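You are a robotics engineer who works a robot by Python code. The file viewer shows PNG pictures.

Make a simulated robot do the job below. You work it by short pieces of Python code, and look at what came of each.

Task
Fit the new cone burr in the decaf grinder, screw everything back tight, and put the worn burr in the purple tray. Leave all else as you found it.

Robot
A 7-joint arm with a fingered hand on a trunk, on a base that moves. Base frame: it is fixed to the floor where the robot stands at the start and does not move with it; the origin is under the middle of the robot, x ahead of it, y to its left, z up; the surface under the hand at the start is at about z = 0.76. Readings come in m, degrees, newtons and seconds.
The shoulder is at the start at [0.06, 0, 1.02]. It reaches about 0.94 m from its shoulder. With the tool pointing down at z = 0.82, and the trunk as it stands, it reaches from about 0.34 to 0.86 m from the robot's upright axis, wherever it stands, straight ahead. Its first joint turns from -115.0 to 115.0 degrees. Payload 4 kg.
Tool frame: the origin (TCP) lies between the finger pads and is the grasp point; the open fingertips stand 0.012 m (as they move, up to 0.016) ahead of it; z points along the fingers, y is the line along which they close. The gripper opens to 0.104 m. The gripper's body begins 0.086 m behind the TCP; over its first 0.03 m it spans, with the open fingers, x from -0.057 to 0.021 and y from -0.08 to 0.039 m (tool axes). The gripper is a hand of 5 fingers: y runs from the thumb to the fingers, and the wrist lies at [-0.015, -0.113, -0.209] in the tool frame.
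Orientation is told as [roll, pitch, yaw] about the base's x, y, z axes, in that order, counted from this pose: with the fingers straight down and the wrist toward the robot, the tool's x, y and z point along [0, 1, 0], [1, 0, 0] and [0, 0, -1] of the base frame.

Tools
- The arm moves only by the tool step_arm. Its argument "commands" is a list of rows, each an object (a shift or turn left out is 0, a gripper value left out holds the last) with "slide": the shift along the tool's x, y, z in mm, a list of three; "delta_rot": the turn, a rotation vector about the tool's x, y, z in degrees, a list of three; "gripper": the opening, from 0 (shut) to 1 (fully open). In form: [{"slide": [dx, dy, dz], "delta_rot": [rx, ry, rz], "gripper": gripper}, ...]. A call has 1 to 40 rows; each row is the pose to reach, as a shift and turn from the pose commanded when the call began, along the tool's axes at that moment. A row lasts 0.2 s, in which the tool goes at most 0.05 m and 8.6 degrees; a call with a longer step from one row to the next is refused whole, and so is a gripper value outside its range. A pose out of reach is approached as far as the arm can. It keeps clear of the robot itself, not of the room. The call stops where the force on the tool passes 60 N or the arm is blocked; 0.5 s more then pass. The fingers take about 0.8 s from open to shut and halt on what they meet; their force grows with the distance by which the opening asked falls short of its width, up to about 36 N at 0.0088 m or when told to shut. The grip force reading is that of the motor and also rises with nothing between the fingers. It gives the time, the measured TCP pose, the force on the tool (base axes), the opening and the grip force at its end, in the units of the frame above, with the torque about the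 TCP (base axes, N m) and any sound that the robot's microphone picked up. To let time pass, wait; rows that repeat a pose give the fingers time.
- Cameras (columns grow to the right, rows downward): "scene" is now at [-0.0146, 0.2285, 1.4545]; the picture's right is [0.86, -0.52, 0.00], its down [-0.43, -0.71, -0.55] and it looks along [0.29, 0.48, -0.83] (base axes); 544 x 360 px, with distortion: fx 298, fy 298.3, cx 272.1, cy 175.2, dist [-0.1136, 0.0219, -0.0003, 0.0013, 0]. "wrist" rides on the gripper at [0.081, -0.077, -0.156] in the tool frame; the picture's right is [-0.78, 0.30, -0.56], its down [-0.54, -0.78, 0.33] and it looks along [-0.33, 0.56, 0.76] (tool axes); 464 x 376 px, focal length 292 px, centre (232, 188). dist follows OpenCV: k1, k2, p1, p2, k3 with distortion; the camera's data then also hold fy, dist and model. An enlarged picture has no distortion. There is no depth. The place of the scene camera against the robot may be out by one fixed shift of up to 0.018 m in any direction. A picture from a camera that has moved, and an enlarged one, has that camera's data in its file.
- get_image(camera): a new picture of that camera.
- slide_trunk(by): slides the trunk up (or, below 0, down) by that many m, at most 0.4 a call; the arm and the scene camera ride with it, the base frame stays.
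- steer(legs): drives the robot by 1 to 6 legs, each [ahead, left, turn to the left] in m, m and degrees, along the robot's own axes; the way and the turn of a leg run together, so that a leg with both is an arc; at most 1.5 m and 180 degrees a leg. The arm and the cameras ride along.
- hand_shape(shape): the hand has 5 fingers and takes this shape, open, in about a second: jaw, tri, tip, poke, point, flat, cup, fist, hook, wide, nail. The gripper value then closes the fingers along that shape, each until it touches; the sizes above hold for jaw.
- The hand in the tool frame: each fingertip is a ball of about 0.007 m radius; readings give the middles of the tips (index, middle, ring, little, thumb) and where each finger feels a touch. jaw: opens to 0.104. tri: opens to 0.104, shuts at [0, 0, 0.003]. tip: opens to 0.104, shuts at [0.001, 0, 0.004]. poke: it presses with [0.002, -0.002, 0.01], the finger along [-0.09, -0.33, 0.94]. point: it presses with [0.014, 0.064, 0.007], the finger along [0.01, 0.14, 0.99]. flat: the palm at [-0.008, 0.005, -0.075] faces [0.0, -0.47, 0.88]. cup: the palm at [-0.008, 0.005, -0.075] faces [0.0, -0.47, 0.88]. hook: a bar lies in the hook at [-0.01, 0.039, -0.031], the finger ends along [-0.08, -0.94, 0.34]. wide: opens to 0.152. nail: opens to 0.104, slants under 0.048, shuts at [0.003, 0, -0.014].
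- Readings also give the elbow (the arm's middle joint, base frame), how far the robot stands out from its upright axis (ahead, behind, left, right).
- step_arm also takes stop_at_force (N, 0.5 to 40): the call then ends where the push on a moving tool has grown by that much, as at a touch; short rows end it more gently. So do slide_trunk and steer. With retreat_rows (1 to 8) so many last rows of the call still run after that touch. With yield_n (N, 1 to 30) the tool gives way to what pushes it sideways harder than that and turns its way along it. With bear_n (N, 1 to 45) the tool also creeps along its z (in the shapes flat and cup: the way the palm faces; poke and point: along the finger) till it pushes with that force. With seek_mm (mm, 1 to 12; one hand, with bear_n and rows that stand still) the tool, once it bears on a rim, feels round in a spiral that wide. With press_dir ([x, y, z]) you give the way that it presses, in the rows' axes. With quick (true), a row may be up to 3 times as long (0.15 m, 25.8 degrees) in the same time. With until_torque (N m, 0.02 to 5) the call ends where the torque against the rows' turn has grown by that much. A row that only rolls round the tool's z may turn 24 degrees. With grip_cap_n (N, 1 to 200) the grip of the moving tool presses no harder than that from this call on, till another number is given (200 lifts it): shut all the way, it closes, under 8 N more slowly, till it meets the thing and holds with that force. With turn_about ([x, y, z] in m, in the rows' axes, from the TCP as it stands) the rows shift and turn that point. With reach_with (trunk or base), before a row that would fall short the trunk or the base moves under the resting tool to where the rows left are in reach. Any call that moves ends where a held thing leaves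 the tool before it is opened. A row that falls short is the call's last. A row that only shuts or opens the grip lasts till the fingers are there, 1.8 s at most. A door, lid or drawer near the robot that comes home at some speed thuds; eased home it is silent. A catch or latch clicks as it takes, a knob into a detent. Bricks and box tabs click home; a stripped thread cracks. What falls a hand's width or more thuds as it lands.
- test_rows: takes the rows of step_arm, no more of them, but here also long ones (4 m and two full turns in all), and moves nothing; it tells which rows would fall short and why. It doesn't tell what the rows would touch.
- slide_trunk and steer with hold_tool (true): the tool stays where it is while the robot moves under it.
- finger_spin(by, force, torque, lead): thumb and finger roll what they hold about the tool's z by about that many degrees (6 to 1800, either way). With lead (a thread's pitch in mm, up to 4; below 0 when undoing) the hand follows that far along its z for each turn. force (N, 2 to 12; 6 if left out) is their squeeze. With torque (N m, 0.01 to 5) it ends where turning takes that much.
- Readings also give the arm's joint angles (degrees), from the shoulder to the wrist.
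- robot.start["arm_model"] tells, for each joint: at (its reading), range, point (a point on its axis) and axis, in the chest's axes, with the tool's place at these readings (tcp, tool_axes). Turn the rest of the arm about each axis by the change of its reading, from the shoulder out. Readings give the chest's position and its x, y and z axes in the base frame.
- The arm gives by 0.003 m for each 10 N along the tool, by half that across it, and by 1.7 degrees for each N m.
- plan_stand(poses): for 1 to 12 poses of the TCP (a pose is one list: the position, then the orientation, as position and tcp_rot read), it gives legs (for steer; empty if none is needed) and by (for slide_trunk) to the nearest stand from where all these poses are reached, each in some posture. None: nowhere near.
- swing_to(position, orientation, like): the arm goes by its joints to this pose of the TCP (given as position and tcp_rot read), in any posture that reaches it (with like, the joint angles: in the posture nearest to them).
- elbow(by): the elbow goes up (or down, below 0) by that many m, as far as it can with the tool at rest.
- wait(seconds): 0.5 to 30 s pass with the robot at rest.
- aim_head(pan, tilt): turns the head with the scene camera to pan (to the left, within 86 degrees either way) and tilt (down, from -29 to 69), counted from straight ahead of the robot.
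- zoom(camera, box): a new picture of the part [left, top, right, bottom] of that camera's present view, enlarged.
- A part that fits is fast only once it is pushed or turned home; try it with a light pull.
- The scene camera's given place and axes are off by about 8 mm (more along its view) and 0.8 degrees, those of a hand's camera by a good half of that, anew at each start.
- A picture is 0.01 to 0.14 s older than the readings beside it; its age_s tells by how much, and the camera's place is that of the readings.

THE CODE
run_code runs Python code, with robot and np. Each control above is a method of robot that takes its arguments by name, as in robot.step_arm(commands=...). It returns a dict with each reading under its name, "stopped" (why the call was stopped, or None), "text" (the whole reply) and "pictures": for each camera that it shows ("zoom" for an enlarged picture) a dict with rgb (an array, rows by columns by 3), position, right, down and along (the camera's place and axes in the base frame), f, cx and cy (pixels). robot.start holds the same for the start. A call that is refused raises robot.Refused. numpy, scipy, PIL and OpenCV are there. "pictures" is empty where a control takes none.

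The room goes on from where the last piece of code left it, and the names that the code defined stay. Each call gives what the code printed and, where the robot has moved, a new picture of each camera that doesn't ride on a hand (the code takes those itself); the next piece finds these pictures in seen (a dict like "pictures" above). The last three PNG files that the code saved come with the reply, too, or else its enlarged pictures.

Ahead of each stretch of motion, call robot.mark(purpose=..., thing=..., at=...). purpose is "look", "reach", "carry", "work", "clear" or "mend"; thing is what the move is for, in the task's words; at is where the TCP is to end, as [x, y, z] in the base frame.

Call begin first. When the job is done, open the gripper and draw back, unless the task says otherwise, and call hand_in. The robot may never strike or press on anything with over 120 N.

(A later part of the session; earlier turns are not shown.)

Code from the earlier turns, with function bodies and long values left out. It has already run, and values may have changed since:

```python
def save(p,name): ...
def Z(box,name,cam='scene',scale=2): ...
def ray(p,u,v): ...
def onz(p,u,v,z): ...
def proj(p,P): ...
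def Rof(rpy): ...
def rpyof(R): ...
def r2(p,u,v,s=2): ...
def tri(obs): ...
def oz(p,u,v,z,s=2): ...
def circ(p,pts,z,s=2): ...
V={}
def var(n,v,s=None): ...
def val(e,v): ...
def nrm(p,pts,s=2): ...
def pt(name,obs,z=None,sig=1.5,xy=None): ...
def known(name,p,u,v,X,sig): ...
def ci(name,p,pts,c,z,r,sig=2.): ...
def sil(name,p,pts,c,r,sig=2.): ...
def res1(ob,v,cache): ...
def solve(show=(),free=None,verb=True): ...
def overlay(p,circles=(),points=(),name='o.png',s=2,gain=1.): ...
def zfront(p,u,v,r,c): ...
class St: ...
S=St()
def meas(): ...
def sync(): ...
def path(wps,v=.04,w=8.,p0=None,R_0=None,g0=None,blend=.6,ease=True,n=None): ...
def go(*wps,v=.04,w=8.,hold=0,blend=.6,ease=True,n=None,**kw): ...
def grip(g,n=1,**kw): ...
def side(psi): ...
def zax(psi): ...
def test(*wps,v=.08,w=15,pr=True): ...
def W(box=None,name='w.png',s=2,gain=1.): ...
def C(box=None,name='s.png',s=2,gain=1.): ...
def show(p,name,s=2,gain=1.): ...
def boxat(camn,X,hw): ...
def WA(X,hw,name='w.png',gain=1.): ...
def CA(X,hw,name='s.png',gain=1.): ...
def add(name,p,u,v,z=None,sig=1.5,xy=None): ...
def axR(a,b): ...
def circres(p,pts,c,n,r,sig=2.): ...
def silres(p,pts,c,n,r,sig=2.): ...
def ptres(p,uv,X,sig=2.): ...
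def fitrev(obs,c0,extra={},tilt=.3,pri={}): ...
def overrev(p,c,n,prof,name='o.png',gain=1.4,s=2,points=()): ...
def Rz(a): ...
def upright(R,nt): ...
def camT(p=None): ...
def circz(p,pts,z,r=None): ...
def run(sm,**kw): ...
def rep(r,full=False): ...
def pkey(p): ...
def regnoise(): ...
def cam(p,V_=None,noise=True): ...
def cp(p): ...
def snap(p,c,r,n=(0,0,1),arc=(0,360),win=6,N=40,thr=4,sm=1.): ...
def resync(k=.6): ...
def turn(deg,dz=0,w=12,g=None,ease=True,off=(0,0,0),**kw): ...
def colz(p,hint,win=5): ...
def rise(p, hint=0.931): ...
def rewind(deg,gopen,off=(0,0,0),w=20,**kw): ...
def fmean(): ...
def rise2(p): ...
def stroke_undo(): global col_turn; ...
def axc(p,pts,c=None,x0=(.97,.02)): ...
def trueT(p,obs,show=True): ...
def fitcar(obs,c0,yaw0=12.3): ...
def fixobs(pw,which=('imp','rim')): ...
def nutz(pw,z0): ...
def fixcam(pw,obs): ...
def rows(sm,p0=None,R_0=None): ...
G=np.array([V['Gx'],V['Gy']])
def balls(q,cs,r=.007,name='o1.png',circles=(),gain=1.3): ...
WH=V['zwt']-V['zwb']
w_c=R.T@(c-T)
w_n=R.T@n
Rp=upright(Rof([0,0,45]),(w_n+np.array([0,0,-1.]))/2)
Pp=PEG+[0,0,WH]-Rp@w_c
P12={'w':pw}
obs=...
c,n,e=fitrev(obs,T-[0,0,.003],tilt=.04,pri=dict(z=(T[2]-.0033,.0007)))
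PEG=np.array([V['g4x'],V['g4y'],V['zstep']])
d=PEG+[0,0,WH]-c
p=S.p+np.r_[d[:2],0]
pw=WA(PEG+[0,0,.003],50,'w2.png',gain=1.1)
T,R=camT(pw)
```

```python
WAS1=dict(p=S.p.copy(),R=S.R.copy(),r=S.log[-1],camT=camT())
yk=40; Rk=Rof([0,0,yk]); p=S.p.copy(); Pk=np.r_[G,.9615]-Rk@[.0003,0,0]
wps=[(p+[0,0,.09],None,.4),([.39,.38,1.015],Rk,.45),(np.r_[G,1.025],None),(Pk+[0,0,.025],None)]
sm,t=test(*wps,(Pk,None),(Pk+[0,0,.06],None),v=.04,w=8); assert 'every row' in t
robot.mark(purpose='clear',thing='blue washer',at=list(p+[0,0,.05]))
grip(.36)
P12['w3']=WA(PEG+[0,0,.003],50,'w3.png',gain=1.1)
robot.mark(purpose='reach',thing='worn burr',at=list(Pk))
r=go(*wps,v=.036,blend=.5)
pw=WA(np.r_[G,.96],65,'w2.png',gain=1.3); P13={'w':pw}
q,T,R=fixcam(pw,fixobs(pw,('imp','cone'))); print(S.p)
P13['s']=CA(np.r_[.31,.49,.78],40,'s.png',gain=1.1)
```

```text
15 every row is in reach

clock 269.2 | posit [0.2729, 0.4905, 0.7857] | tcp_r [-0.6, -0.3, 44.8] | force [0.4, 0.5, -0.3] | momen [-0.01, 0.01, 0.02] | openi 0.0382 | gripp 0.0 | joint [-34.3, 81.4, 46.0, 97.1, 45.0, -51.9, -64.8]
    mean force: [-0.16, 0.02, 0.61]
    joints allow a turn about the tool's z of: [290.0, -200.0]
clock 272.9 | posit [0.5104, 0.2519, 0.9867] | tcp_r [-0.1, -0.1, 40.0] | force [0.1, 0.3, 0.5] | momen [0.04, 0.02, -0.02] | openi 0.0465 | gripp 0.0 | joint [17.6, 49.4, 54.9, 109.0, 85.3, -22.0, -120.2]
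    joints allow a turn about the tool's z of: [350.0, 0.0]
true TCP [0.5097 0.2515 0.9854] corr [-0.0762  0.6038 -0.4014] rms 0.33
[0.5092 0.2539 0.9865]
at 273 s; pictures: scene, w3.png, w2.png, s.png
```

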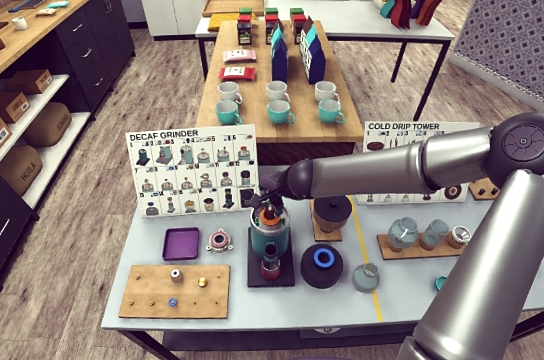

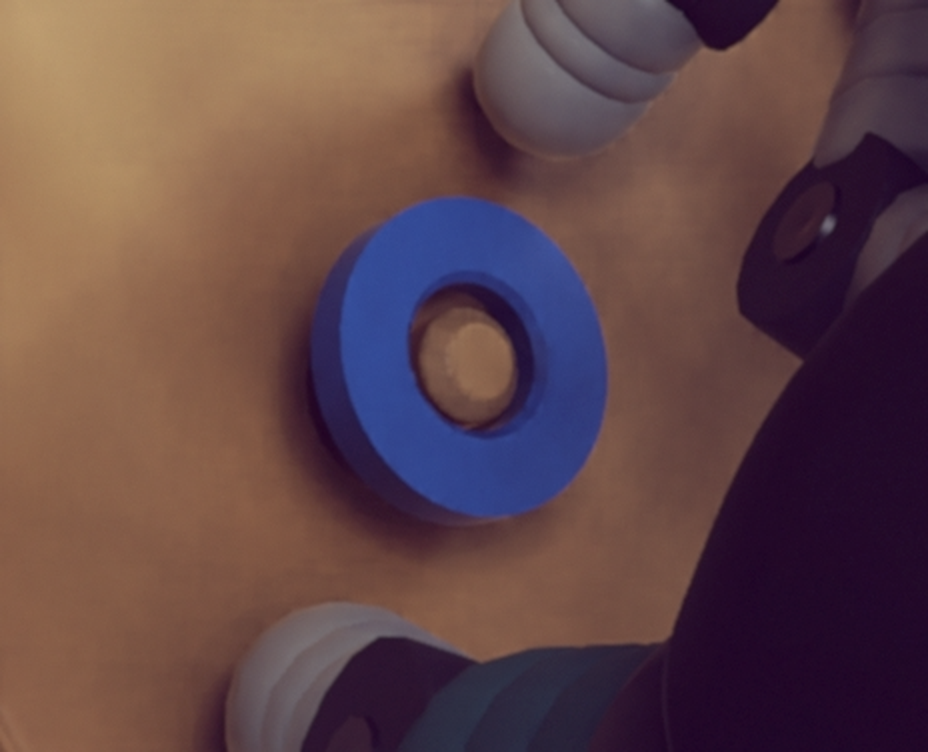

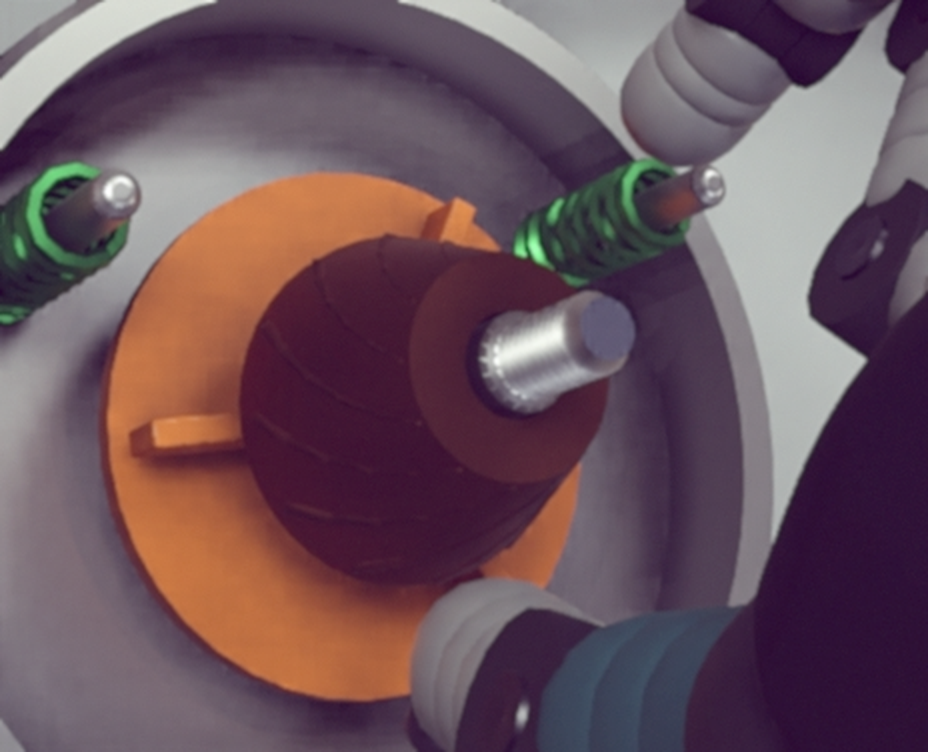

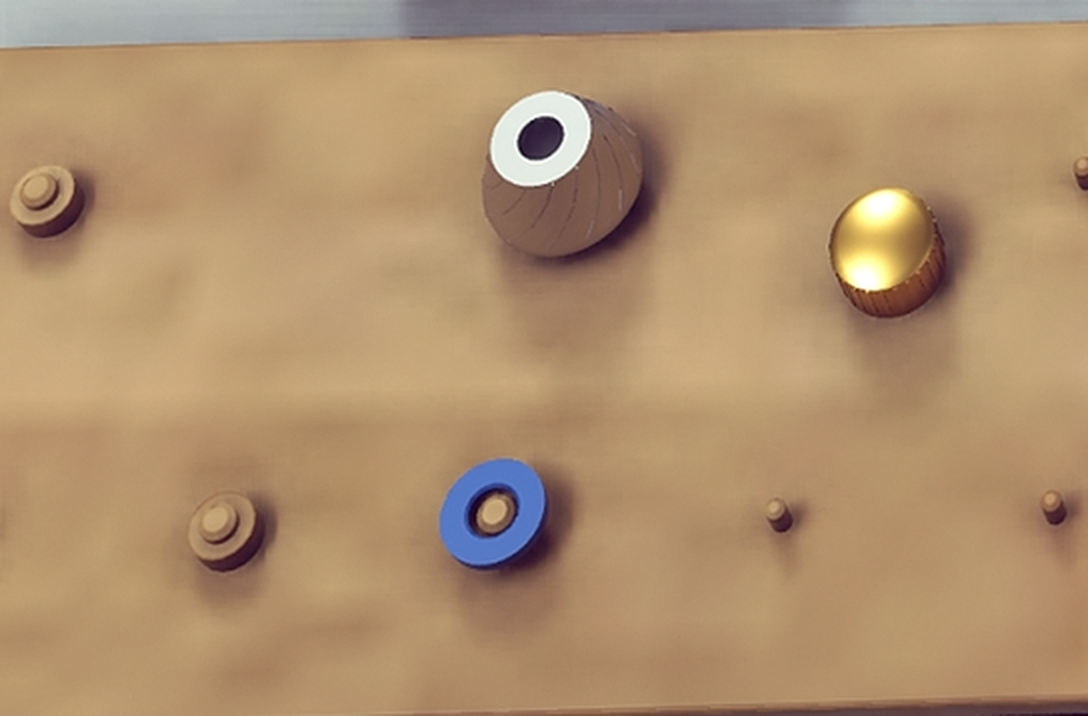

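```python
S.p=T.copy()
go((Pk+[0,0,.012],None),(Pk+[0,0,.0007],None,.43),v=.009,blend=.2)
pw=WA(np.r_[G,.96],65,'w3.png',gain=1.3); P13['w2']=pw
q,T,R=fixcam(pw,fixobs(pw,('imp','cone'))); print(Pk)
assert np.linalg.norm((T-Pk)[:2])<.0018 and abs(T[2]-Pk[2])<.002
r=grip(0,grip_cap_n=10); print(r['fingertips'])
P13['w3']=WA(np.r_[G,.96],65,'w2.png',gain=1.3)
```

```text
clock 274.2 | posit [0.5089, 0.2561, 0.9615] | tcp_r [0.1, -0.1, 40.1] | force [-0.5, -0.4, -0.5] | momen [0.02, -0.02, -0.01] | openi 0.0455 | gripp 0.1 | joint [15.8, 52.7, 52.9, 108.9, 76.1, -22.3, -112.5]
    joints allow a turn about the tool's z of: [350.0, 0.0]
true TCP [0.5088 0.2551 0.9609] corr [-0.3184 -0.1057 -1.0688] rms 0.87
[0.5092 0.2539 0.9615]
clock 276.0 | posit [0.5089, 0.2559, 0.9619] | tcp_r [0.0, -0.1, 40.0] | force [-1.5, -0.9, 1.3] | momen [0.03, -0.03, 0.02] | openi 0.0245 | gripp 9.8 | joint [15.9, 52.7, 52.9, 108.9, 76.1, -22.3, -112.5]
    mean force: [-0.2, -0.23, 0.39]
    touch: [[0.0, 0.014, 0.005], -, -, -, [-0.0001, -0.0156, 0.0043]]
    joints allow a turn about the tool's z of: [350.0, 0.0]
[[0.0017, 0.0186, 0.0031], [-0.0074, -0.003, -0.0529], [-0.0251, -0.0073, -0.0615], [-0.0356, -0.008, -0.0658], [-0.0003, -0.02, 0.0029]]
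at 276 s; pictures: scene, w3.png, w2.png
```

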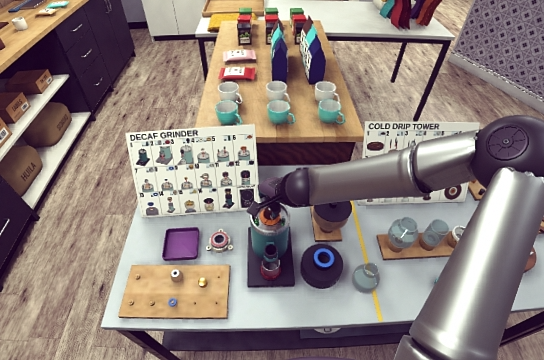

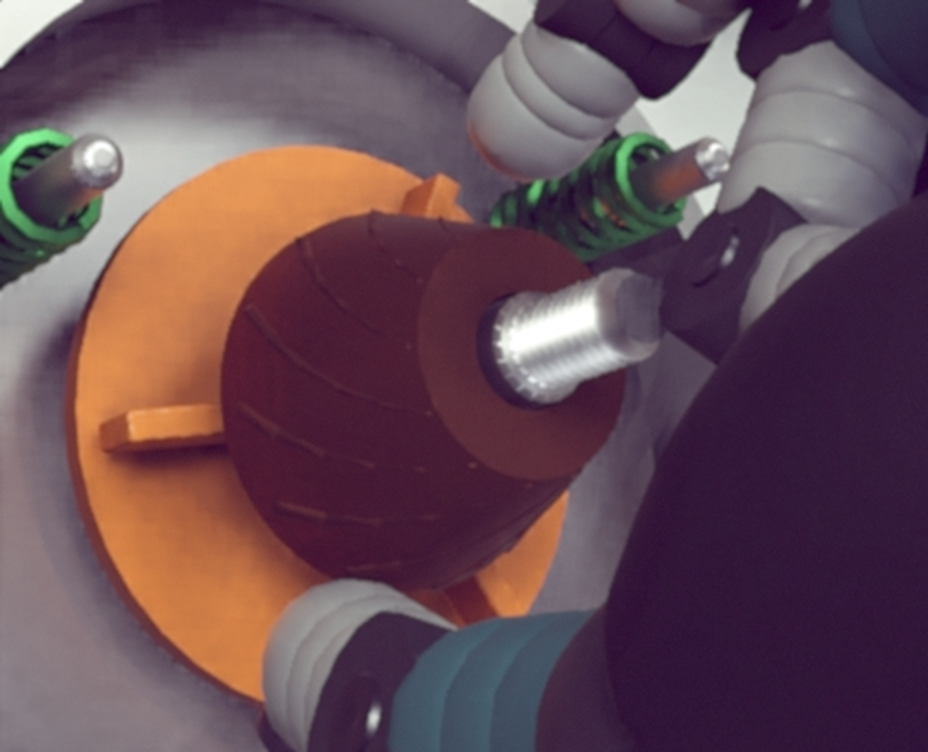

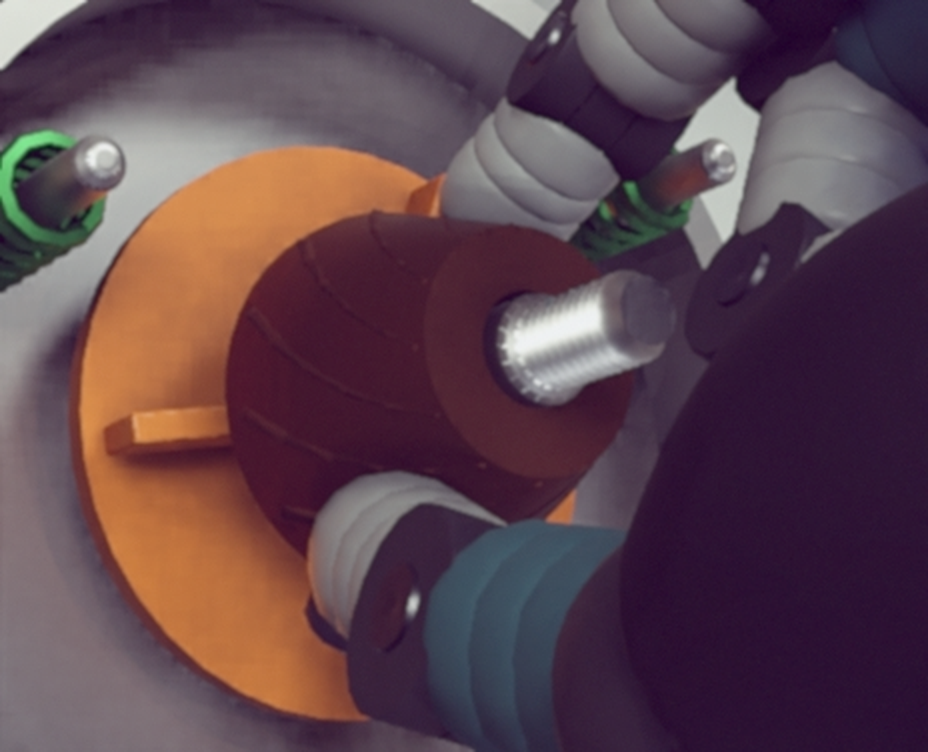

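```python
robot.mark(purpose='carry',thing='worn burr',at=[.461,.542,.781])
r=go((S.p+[0,0,.052],None),v=.005,ease=False,stop_at_force=7); print(r['fingertips'])
pw=WA(np.r_[G,.985],70,'w2.png',gain=1.4); P13['w4']=pw
P13['s2']=CA(np.r_[G,.965],25,'s.png',gain=1.3)
P13['tray']=CA([.461,.542,.77],35,'s2.png',gain=1.2)
```

```text
clock 278.7 | posit [0.509, 0.2552, 1.0122] | tcp_r [0.0, -0.1, 40.0] | force [-0.1, 0.6, -0.3] | momen [0.0, 0.0, 0.0] | openi 0.0245 | gripp 9.9 | joint [19.1, 46.5, 57.9, 108.7, 94.5, -23.3, -127.6]
    touch: [[0.0001, 0.0135, 0.0054], -, -, -, [0.0002, -0.0158, 0.0037]]
    joints allow a turn about the tool's z of: [350.0, -20.0]
[[0.0001, 0.0175, 0.0038], [-0.0083, -0.0024, -0.0574], [-0.0248, -0.0048, -0.065], [-0.0374, -0.0065, -0.071], [-0.0003, -0.02, 0.0029]]
at 279 s; pictures: scene, w2.png, s.png, s2.png
```

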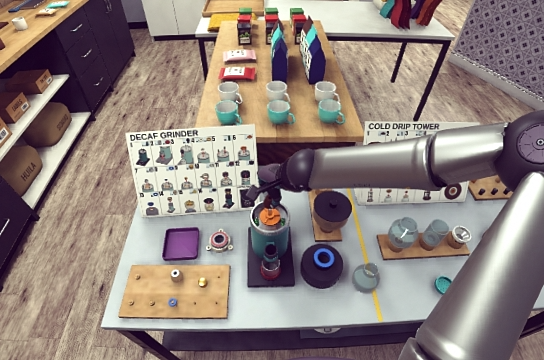

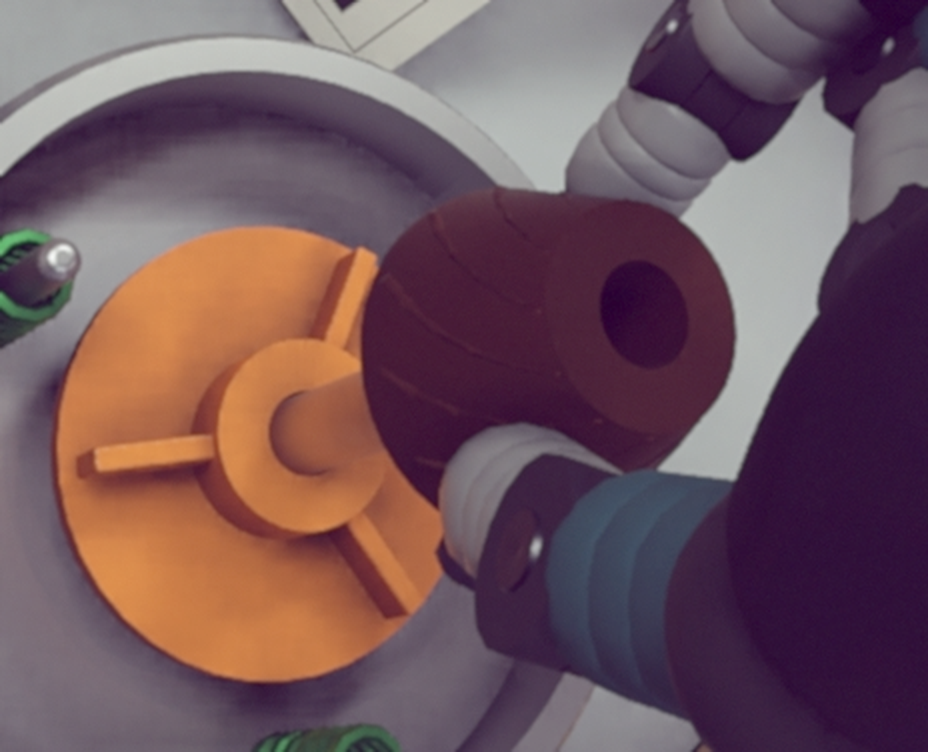

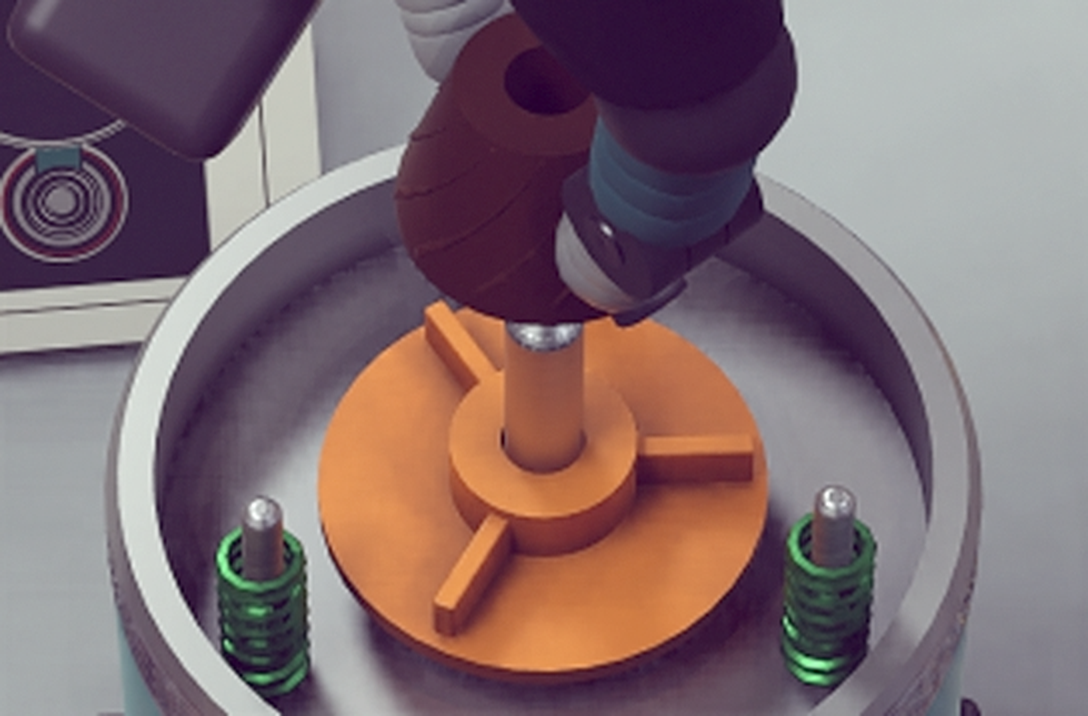

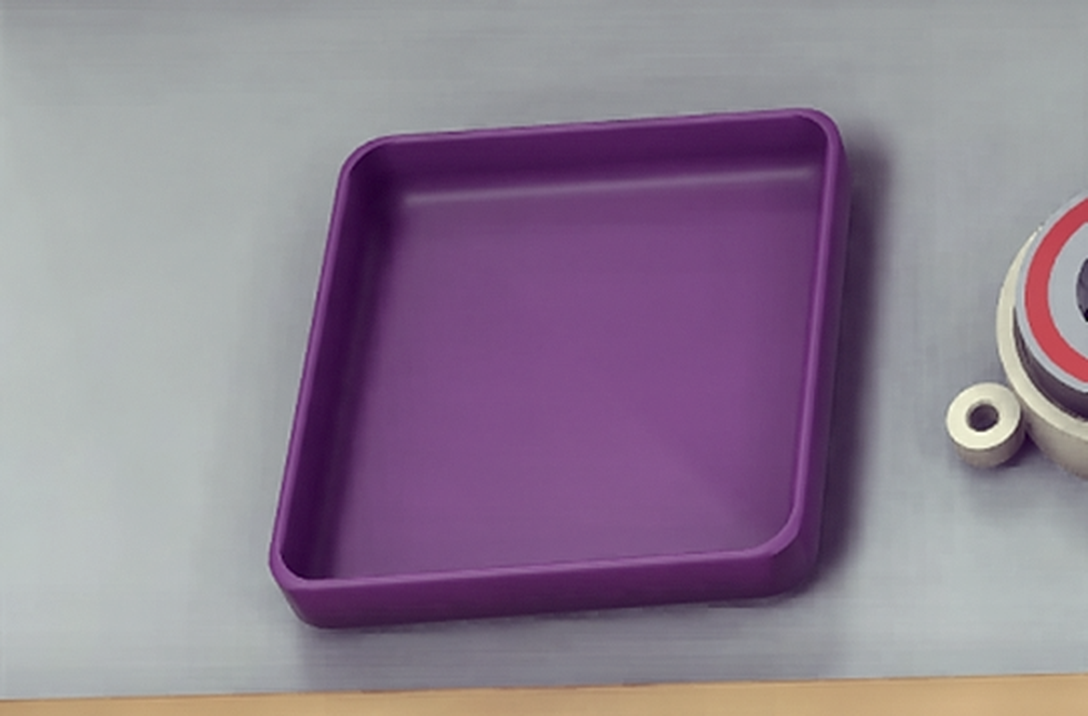

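```python
q=cp(P13['tray']); cs=np.array([oz(q,u,v,.779) for u,v in [(347,137),(843,106),(795,548),(265,590)]]); TC=cs.mean(0)[:2]; print(cs,TC)
ps=P13['s2']; var('zhub',.945); var('rhub',.0117); var('rshaft',.005); var('zshl',.969)
ci('hub',ps,[(449,445),(637,445),(543,519),(480,500),(606,500)],'G','zhub','rhub',3); sil('shaft',ps,[(505,400),(583,400)],'G','rshaft',2); ci('shl',ps,[(544,351)],'G','zshl','rshaft',3)
ci('hub',pw,[(216,430),(240,365),(300,338),(245,505),(305,534),(370,500)],'G','zhub','rhub',3)
ci('imp',pw,[(57,430),(110,290),(250,226),(120,600),(265,680),(400,620)],'G','zimp','rimp',4)
add('po2',ps,262,510,'zpost',3); add('po3',ps,834,498,'zpost',3); add('po2',pw,62,258,'zpost',3)
ps=P13['s']; add('nb',ps,541,138); add('g4',ps,494,511,'zpeg',2); add('g3',ps,215,520,'zpeg',2); add('g1',ps,37,189,'zpeg',2); add('p1',ps,777,509,'zpin',2); add('p2',ps,1051,500,'zpin',2)
ci('nbt',ps,[(489,150),(550,90),(592,128),(530,187)],'nb','nbz','rct_n',2); ci('nbb',ps,[(482,190),(550,257),(642,165),(610,232)],'nb','zcb_n','rcb_n',2)
regnoise(); sd=solve(show=('zhub','rhub','rsh','zsh','nb','G','zcb_n','rcb_n','rct_n','rhole','zcone','rcone','g4')); G=np.array([V['Gx'],V['Gy']])
T=camT(pw)[0]+[V[pkey(pw)+str(i)] for i in range(3)]; S.p=(S.p+T)/2
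Rt=Rof([0,0,50]); p=S.p.copy()
wps=[(p+[-.003,.02,.015],None),([.47,.45,1.0],Rt),(np.r_[TC,.86],None),(np.r_[TC,.789],None)]
sm,t=test(*wps,(np.r_[TC,.775],None),v=.04,w=8); assert 'every row' in t
r=go(*wps,v=.033,blend=.55); assert not r['stopped'] and 'out of reach' not in r['text']
r=go((np.r_[TC,.770],None),v=.003,ease=False,stop_at_force=3); print(r['elbow'])
P14={'w':WA(np.r_[TC,.775],110,'w2.png',gain=1.3)}
```

```text
[[0.4991 0.6045 0.779 ]
 [0.5272 0.4988 0.779 ]
 [0.4232 0.4717 0.779 ]
 [0.3942 0.5757 0.779 ]] [0.4609 0.5377]
cost 102.5 bad [('fl', 's', 2.1), ('rim', 's', 2.3)]
g4x=0.2727(0.9)  g4y=0.4893(0.7)  nbx=0.3481(1.1)  nby=0.5050(0.8)  nbz=0.8037(1.4)  Gx=0.5090(0.5)  Gy=0.2542(0.4)  zcone=0.9452(1.0)  rcone=0.0184(0.2)  rct_n=0.0116(0.1)  rhole=0.0053(0.2)  zcb_n=0.7805(1.6)  rcb_n=0.0187(0.2)  zsh=0.9862(0.9)  rsht=0.0031(0.2)  rsh=0.0039(0.2)  zhub=0.9449(1.0)  rhub=0.0121(0.2)  rshaft=0.0049(0.2)  zshl=0.9711(1.1)
12 every row is in reach

clock 282.1 | posit [0.4607, 0.5399, 0.7883] | tcp_r [0.2, 0.0, 49.8] | force [0.0, 0.3, -1.5] | momen [-0.02, 0.01, 0.02] | openi 0.0245 | gripp 9.9 | joint [-28.9, 85.0, 44.0, 66.3, 71.3, -26.9, -108.9]
    touch: [[-0.0005, 0.0141, 0.0049], -, -, -, [0.0, -0.0138, 0.0033]]
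    joints allow a turn about the tool's z of: [90.0, -10.0]
clock 283.7 | posit [0.4617, 0.539, 0.7813] | tcp_r [0.2, 0.0, 49.8] | force [0.0, 0.7, 1.4] | momen [0.01, -0.01, -0.02] | openi 0.024 | gripp 9.8 | joint [-29.2, 85.9, 43.6, 65.4, 70.7, -26.4, -108.4]
    touch: [[0.0011, 0.0138, 0.0044], -, -, -, [-0.0013, -0.0157, 0.0037]]
    joints allow a turn about the tool's z of: [80.0, -10.0]
    stopped in row 5: the force on the tool changed by as much as was asked; the commanded pose now lies on the row's line, as far along as the tool got
[0.3646, 0.1714, 1.2131]
at 284 s; pictures: scene, w2.png
```

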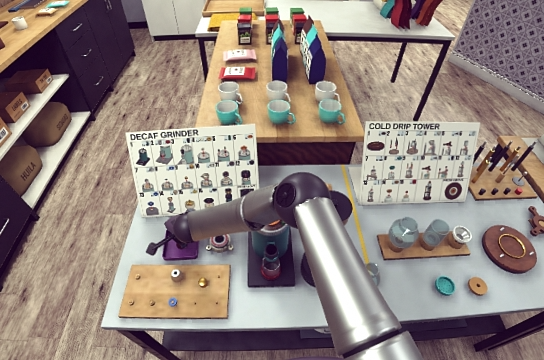

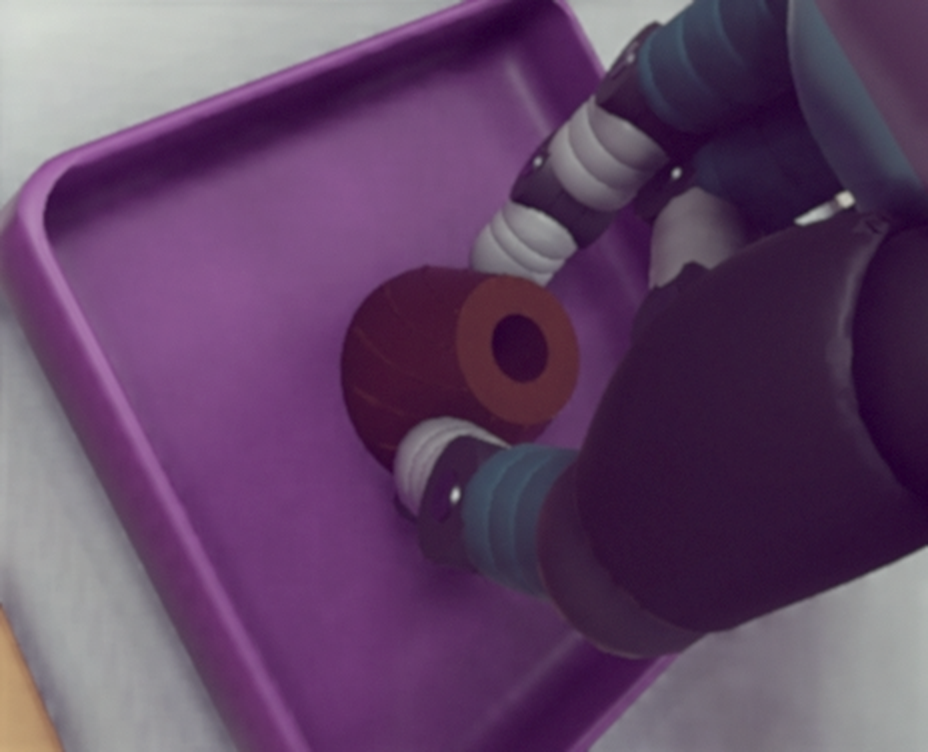

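```python
robot.mark(purpose='clear',thing='worn burr',at=list(S.p+[0,0,.05]))
grip(.43)
NB=np.array([V['nbx'],V['nby'],V['nbz']]); Pb=NB+[0,0,-.0075]-Rk@[.0003,0,0]; p=S.p.copy()
robot.mark(purpose='reach',thing='new cone burr',at=list(Pb))
r=go((p+[0,0,.06],None,.45),(Pb+[0,0,.055],Rk),(Pb+[0,0,.024],None),v=.03,blend=.45)
pw=WA(NB-[0,0,.008],60,'w2.png',gain=1.); P15={'w':pw}
a=snap(pw,NB,V['rct_n'],win=9,N=24); b=snap(pw,NB,V['rhole'],win=9,N=16); az=np.degrees(np.arctan2(*(np.array(pw['position'])[:2]-NB[:2])[::-1]))
cb=snap(pw,(*NB[:2],V['zcb_n']),V['rcb_n'],arc=(az-70,az+70),win=9,N=16); print(len(a),len(b),len(cb))
ci('nbt',pw,a,'nb','nbz','rct_n',5); ci('nbh',pw,b,'nb','nbz','rhole',6); ci('nbb',pw,cb,'nb','zcb_n','rcb_n',6)
regnoise(); sd=solve(show=('nb','zcb_n','rcb_n','rct_n','rhole'))
NB=np.array([V['nbx'],V['nby'],V['nbz']]); T=camT(pw)[0]+[V[pkey(pw)+str(i)] for i in range(3)]; print(T,S.p)
overlay(pw,[(*NB,V['rct_n']),(*NB,V['rhole']),(*NB[:2],V['zcb_n'],V['rcb_n'])],name='o1.png')
```

```text
clock 285.2 | posit [0.462, 0.5386, 0.7809] | tcp_r [0.2, 0.0, 49.8] | force [0.9, -0.2, 0.2] | momen [0.02, -0.05, -0.01] | openi 0.0455 | gripp 0.1 | joint [-29.2, 85.9, 43.5, 65.4, 70.6, -26.4, -108.4]
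    mean force: [-0.29, 0.15, 0.34]
    joints allow a turn about the tool's z of: [80.0, -10.0]
clock 287.6 | posit [0.3485, 0.507, 0.8204] | tcp_r [-0.1, -0.1, 39.9] | force [-0.3, 0.3, 0.8] | momen [-0.01, 0.02, 0.0] | openi 0.0464 | gripp 0.1 | joint [-31.3, 76.3, 45.5, 90.1, 56.4, -45.3, -73.9]
    joints allow a turn about the tool's z of: [130.0, -160.0]
24 16 15
cost 104.1 bad [('fl', 's', 2.1), ('rim', 's', 2.3)]
nbx=0.3486(1.0)  nby=0.5055(0.7)  nbz=0.8031(1.2)  rct_n=0.0116(0.1)  rhole=0.0053(0.1)  zcb_n=0.7796(1.4)  rcb_n=0.0187(0.2)
[0.3482 0.5053 0.82  ] [0.3483 0.5048 0.8202]
at 288 s; pictures: scene, w2.png, o1.png
```

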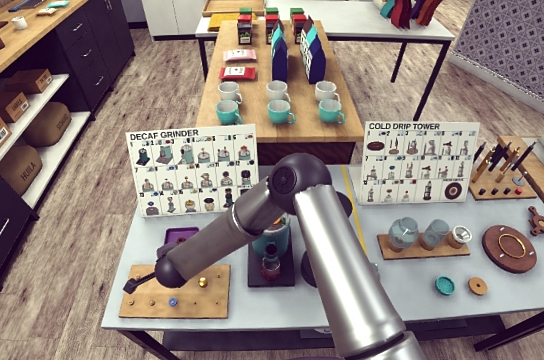

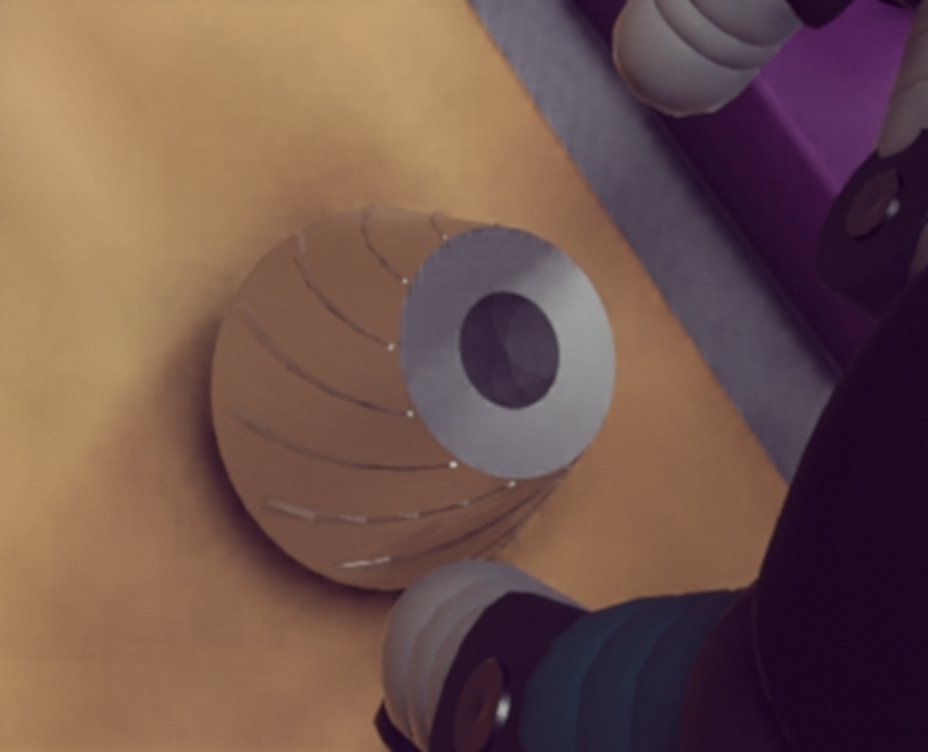

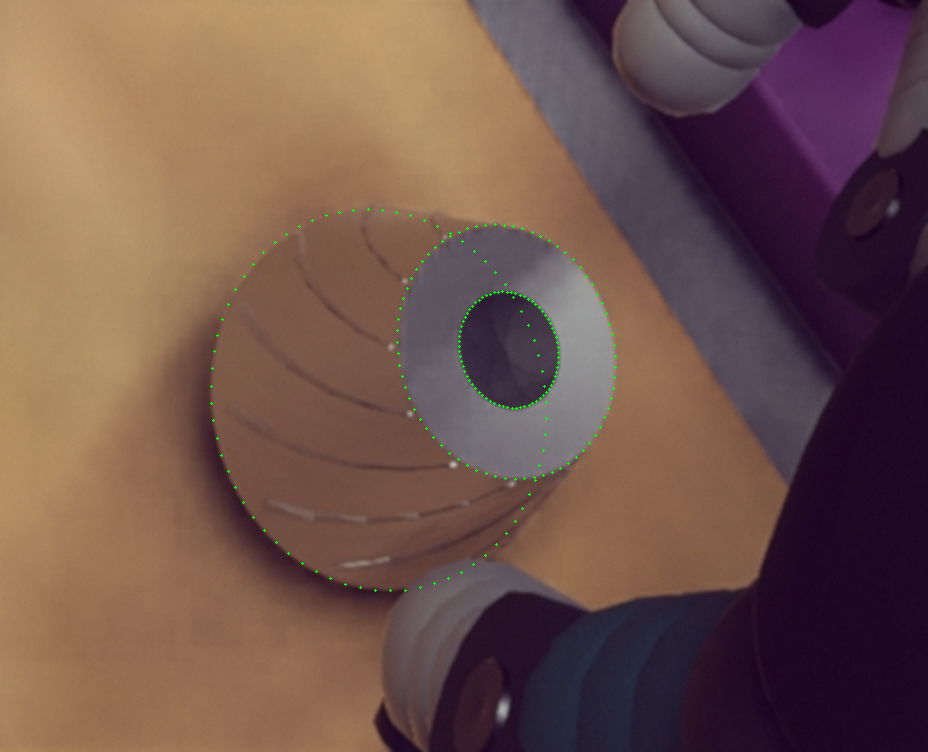

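```python
S.p=T.copy(); Pb=NB+[0,0,-.007]-Rk@[.0003,0,0]
go((Pb+[0,0,.0005],None,.43),v=.009)
pw=WA(NB-[0,0,.008],60,'w3.png'); P15['w2']=pw
q,T,R=fixcam(pw,[(snap(pw,NB,V['rct_n'],win=10,N=24),NB,V['rct_n'],4),(snap(pw,(*NB[:2],V['zcb_n']),V['rcb_n'],arc=(az-70,az+40),win=9,N=16),(*NB[:2],V['zcb_n']),V['rcb_n'],5)]); print(Pb,R.T@(NB-T))
assert np.linalg.norm((T-Pb)[:2])<.0018 and abs(T[2]-Pb[2])<.002
S.p=T.copy()
r=grip(0,grip_cap_n=10); print(r['fingertips'])
P15['w3']=WA(NB-[0,0,.008],60,'w2.png')
```

```text
clock 288.9 | posit [0.35, 0.5077, 0.7963] | tcp_r [-0.1, 0.0, 39.9] | force [-0.5, 0.4, -0.1] | momen [-0.02, -0.01, 0.0] | openi 0.0457 | gripp 0.0 | joint [-31.7, 79.8, 45.1, 87.9, 53.5, -45.2, -73.0]
    joints allow a turn about the tool's z of: [130.0, -150.0]
true TCP [0.3493 0.5067 0.796 ] corr [-0.0101 -0.6411  0.0271] rms 0.88
[0.3488 0.5053 0.7961] [-0.0005 -0.0013 -0.0071]
clock 290.5 | posit [0.3499, 0.5075, 0.7963] | tcp_r [-0.1, 0.0, 39.9] | force [-0.4, 0.7, 0.2] | momen [0.03, 0.0, -0.03] | openi 0.0262 | gripp 10.0 | joint [-31.7, 79.8, 45.1, 88.0, 53.5, -45.2, -73.0]
    mean force: [0.05, 0.01, 0.24]
    touch: [[0.0002, 0.0135, 0.0053], -, -, -, [0.0, -0.016, 0.0041]]
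    joints allow a turn about the tool's z of: [130.0, -150.0]
[[0.0001, 0.0181, 0.0046], [-0.0091, -0.0042, -0.0495], [-0.0246, -0.0071, -0.0567], [-0.0361, -0.0077, -0.0643], [0.0001, -0.0215, 0.0031]]
at 290 s; pictures: scene, w3.png, w2.png
```

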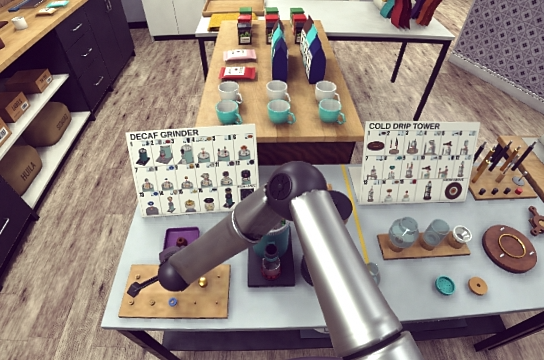

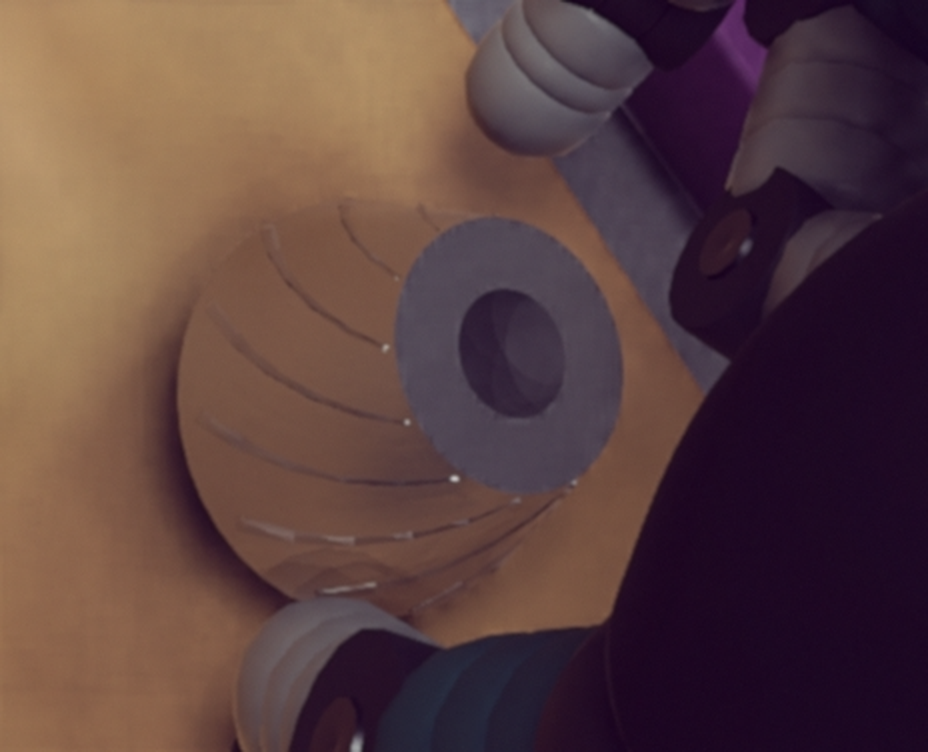

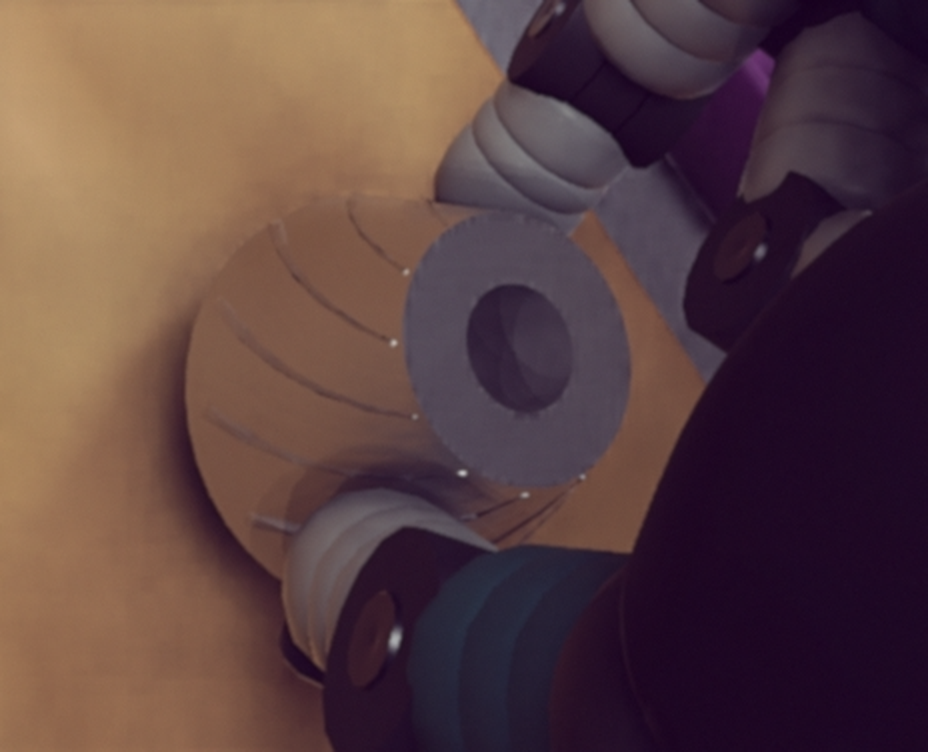

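```python
robot.mark(purpose='carry',thing='new cone burr',at=list(np.r_[G,.9617])); p=S.p.copy()
Ph=np.r_[G,1.0115]-Rk@[-.0005,-.0013,0]
sm=path([(p+[0,0,.021],None)],v=.007,ease=False)+path([(p+[0,0,.09],None),([.41,.39,1.025],Rk),(Ph+[0,0,.022],None),(Ph,None)],v=.03,p0=p+[0,0,.021],blend=.45)
r=run(sm); assert not r['stopped'] and 'out of reach' not in r['text']
pw=WA(np.r_[G,.985],70,'w2.png',gain=1.2); P16={'w':pw}
P16['s']=CA(np.r_[G,.975],25,'s.png',gain=1.3)
```

```text
clock 295.2 | posit [0.5102, 0.2561, 1.0107] | tcp_r [-0.2, 0.0, 40.0] | force [-0.3, -0.2, -2.0] | momen [0.0, 0.0, 0.02] | openi 0.0233 | gripp 10.2 | joint [19.3, 47.5, 58.7, 108.5, 93.0, -24.3, -126.7]
    touch: [[0.0001, 0.0128, 0.0054], -, -, -, [0.0007, -0.0145, 0.0046]]
    joints allow a turn about the tool's z of: [350.0, -20.0]
at 295 s; pictures: scene, w2.png, s.png
```

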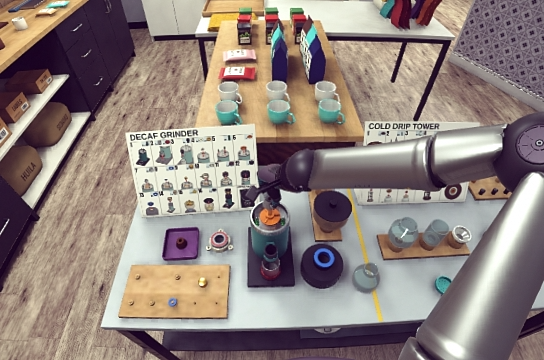

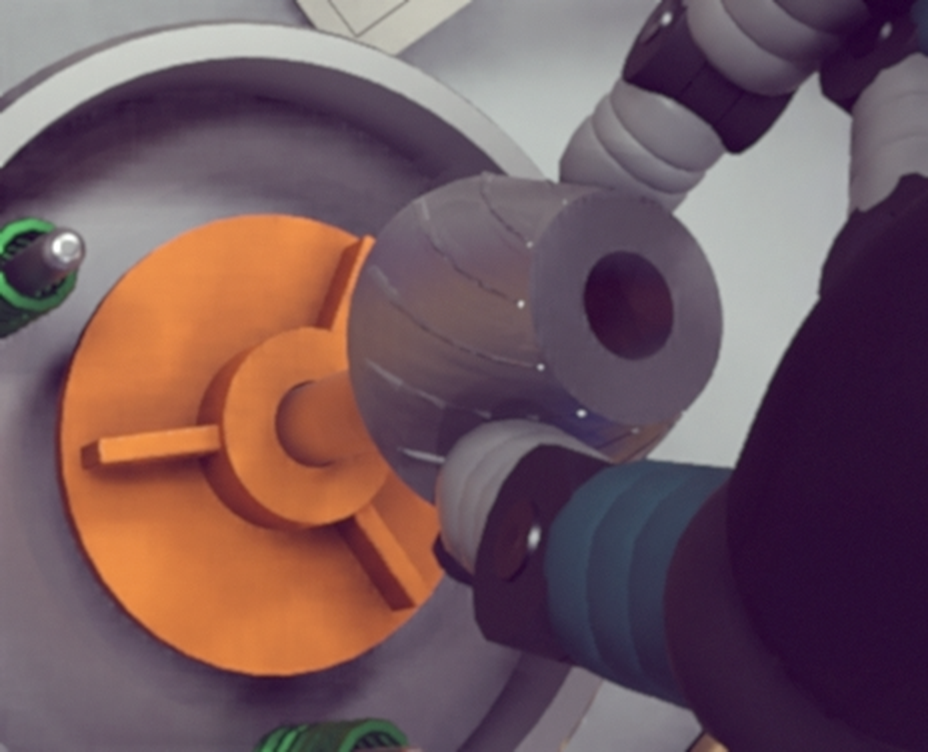

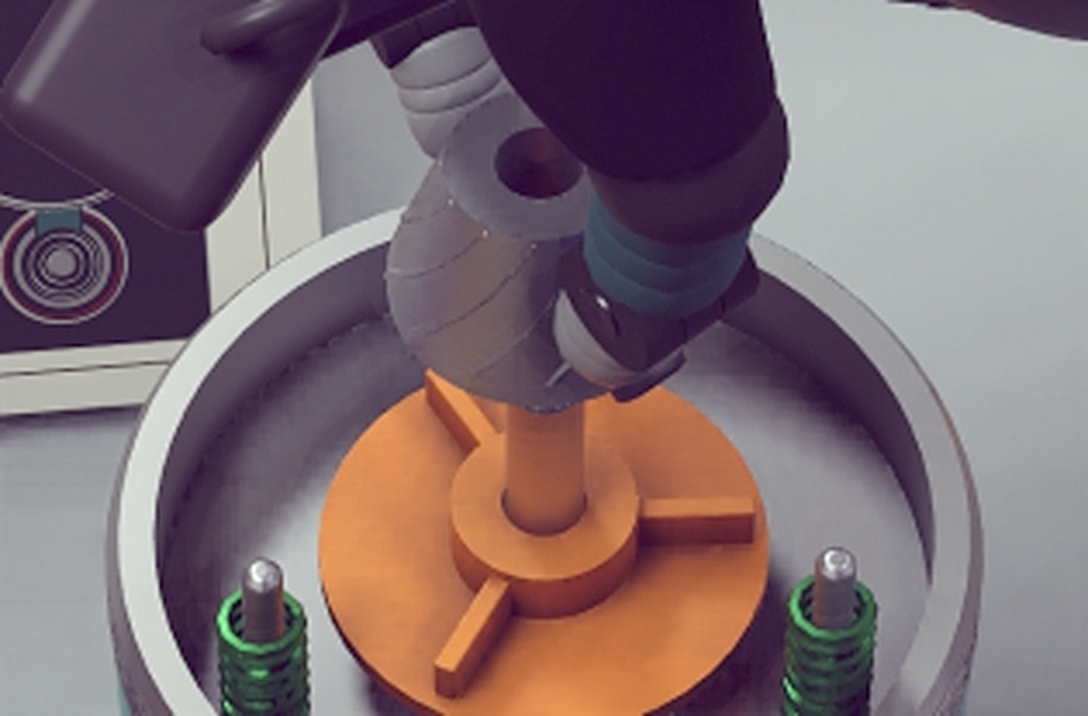

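```python
pw,ps=P16['w'],P16['s']; HUB=(*G,V['zhub']); IMP=(*G,V['zimp']); PO=[np.array([V[k+'x'],V[k+'y'],V['zpost']]) for k in('po1','po2','po3')]
q,T,R=fixcam(pw,[([(222,420),(246,355),(305,327),(250,495),(310,525),(372,495)],HUB,V['rhub'],3),([(62,420),(112,280),(255,214),(125,592),(270,674),(405,612)],IMP,V['rimp'],4),((66,247),PO[1],None,3)])
qs,_,_=fixcam(ps,[([(451,507),(638,507),(545,580)],HUB,V['rhub'],3),((263,572),PO[1],None,2),((836,560),PO[2],None,2)])
CH=V['nbz']-V['zcb_n']
obs=[('c',q,[(531,290),(555,220),(612,189),(690,228),(723,318),(700,392),(640,428),(565,388)],0,V['rct_n'],3),('c',q,[(583,297),(624,251),(673,310),(634,359)],0,V['rhole'],3),
     ('c',q,[(347,335),(365,260),(410,203),(365,410),(405,475)],-CH,V['rcb_n'],3),
     ('c',qs,[(494,163),(535,128),(537,199),(577,182)],0,V['rhole'],3),('c',qs,[(440,165),(465,215),(535,240)],0,V['rct_n'],4),('c',qs,[(385,280),(420,360),(480,397),(540,407),(590,400)],-CH,V['rcb_n'],3)]
c,n,e=fitrev(obs,T+[0,0,.007]); b=c-CH*n; print('bottom',b,'G',G,'in tool',R.T@(c-T),R.T@n,S.p)
overrev(q,c,n,[(0,V['rct_n']),(-CH,V['rcb_n']),(0,V['rhole'])],'o1.png'); overrev(qs,c,n,[(0,V['rct_n']),(-CH,V['rcb_n']),(0,V['rhole'])],'o2.png')
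```

```text
true TCP [0.509  0.2555 1.0105] corr [-1.3543 -0.6978 -0.1097] rms 0.77
true TCP [0.1368 0.1895 1.4707] corr [-0.3017 -0.0232 -0.0396] rms 0.34
c [0.509  0.2547 1.0155] sd [0.5918 0.1225 0.8029] n [-0.01   -0.0125  0.9999] tilt 0.92 sd [0.7317 0.8275] {} rms 0.94
bottom [0.5092 0.255  0.9921] G [0.509  0.2542] in tool [-0.0006 -0.0005 -0.005 ] [-0.0042 -0.0153 -0.9999] [0.5097 0.2554 1.0115]
at 295 s; pictures: o1.png, o2.png
```

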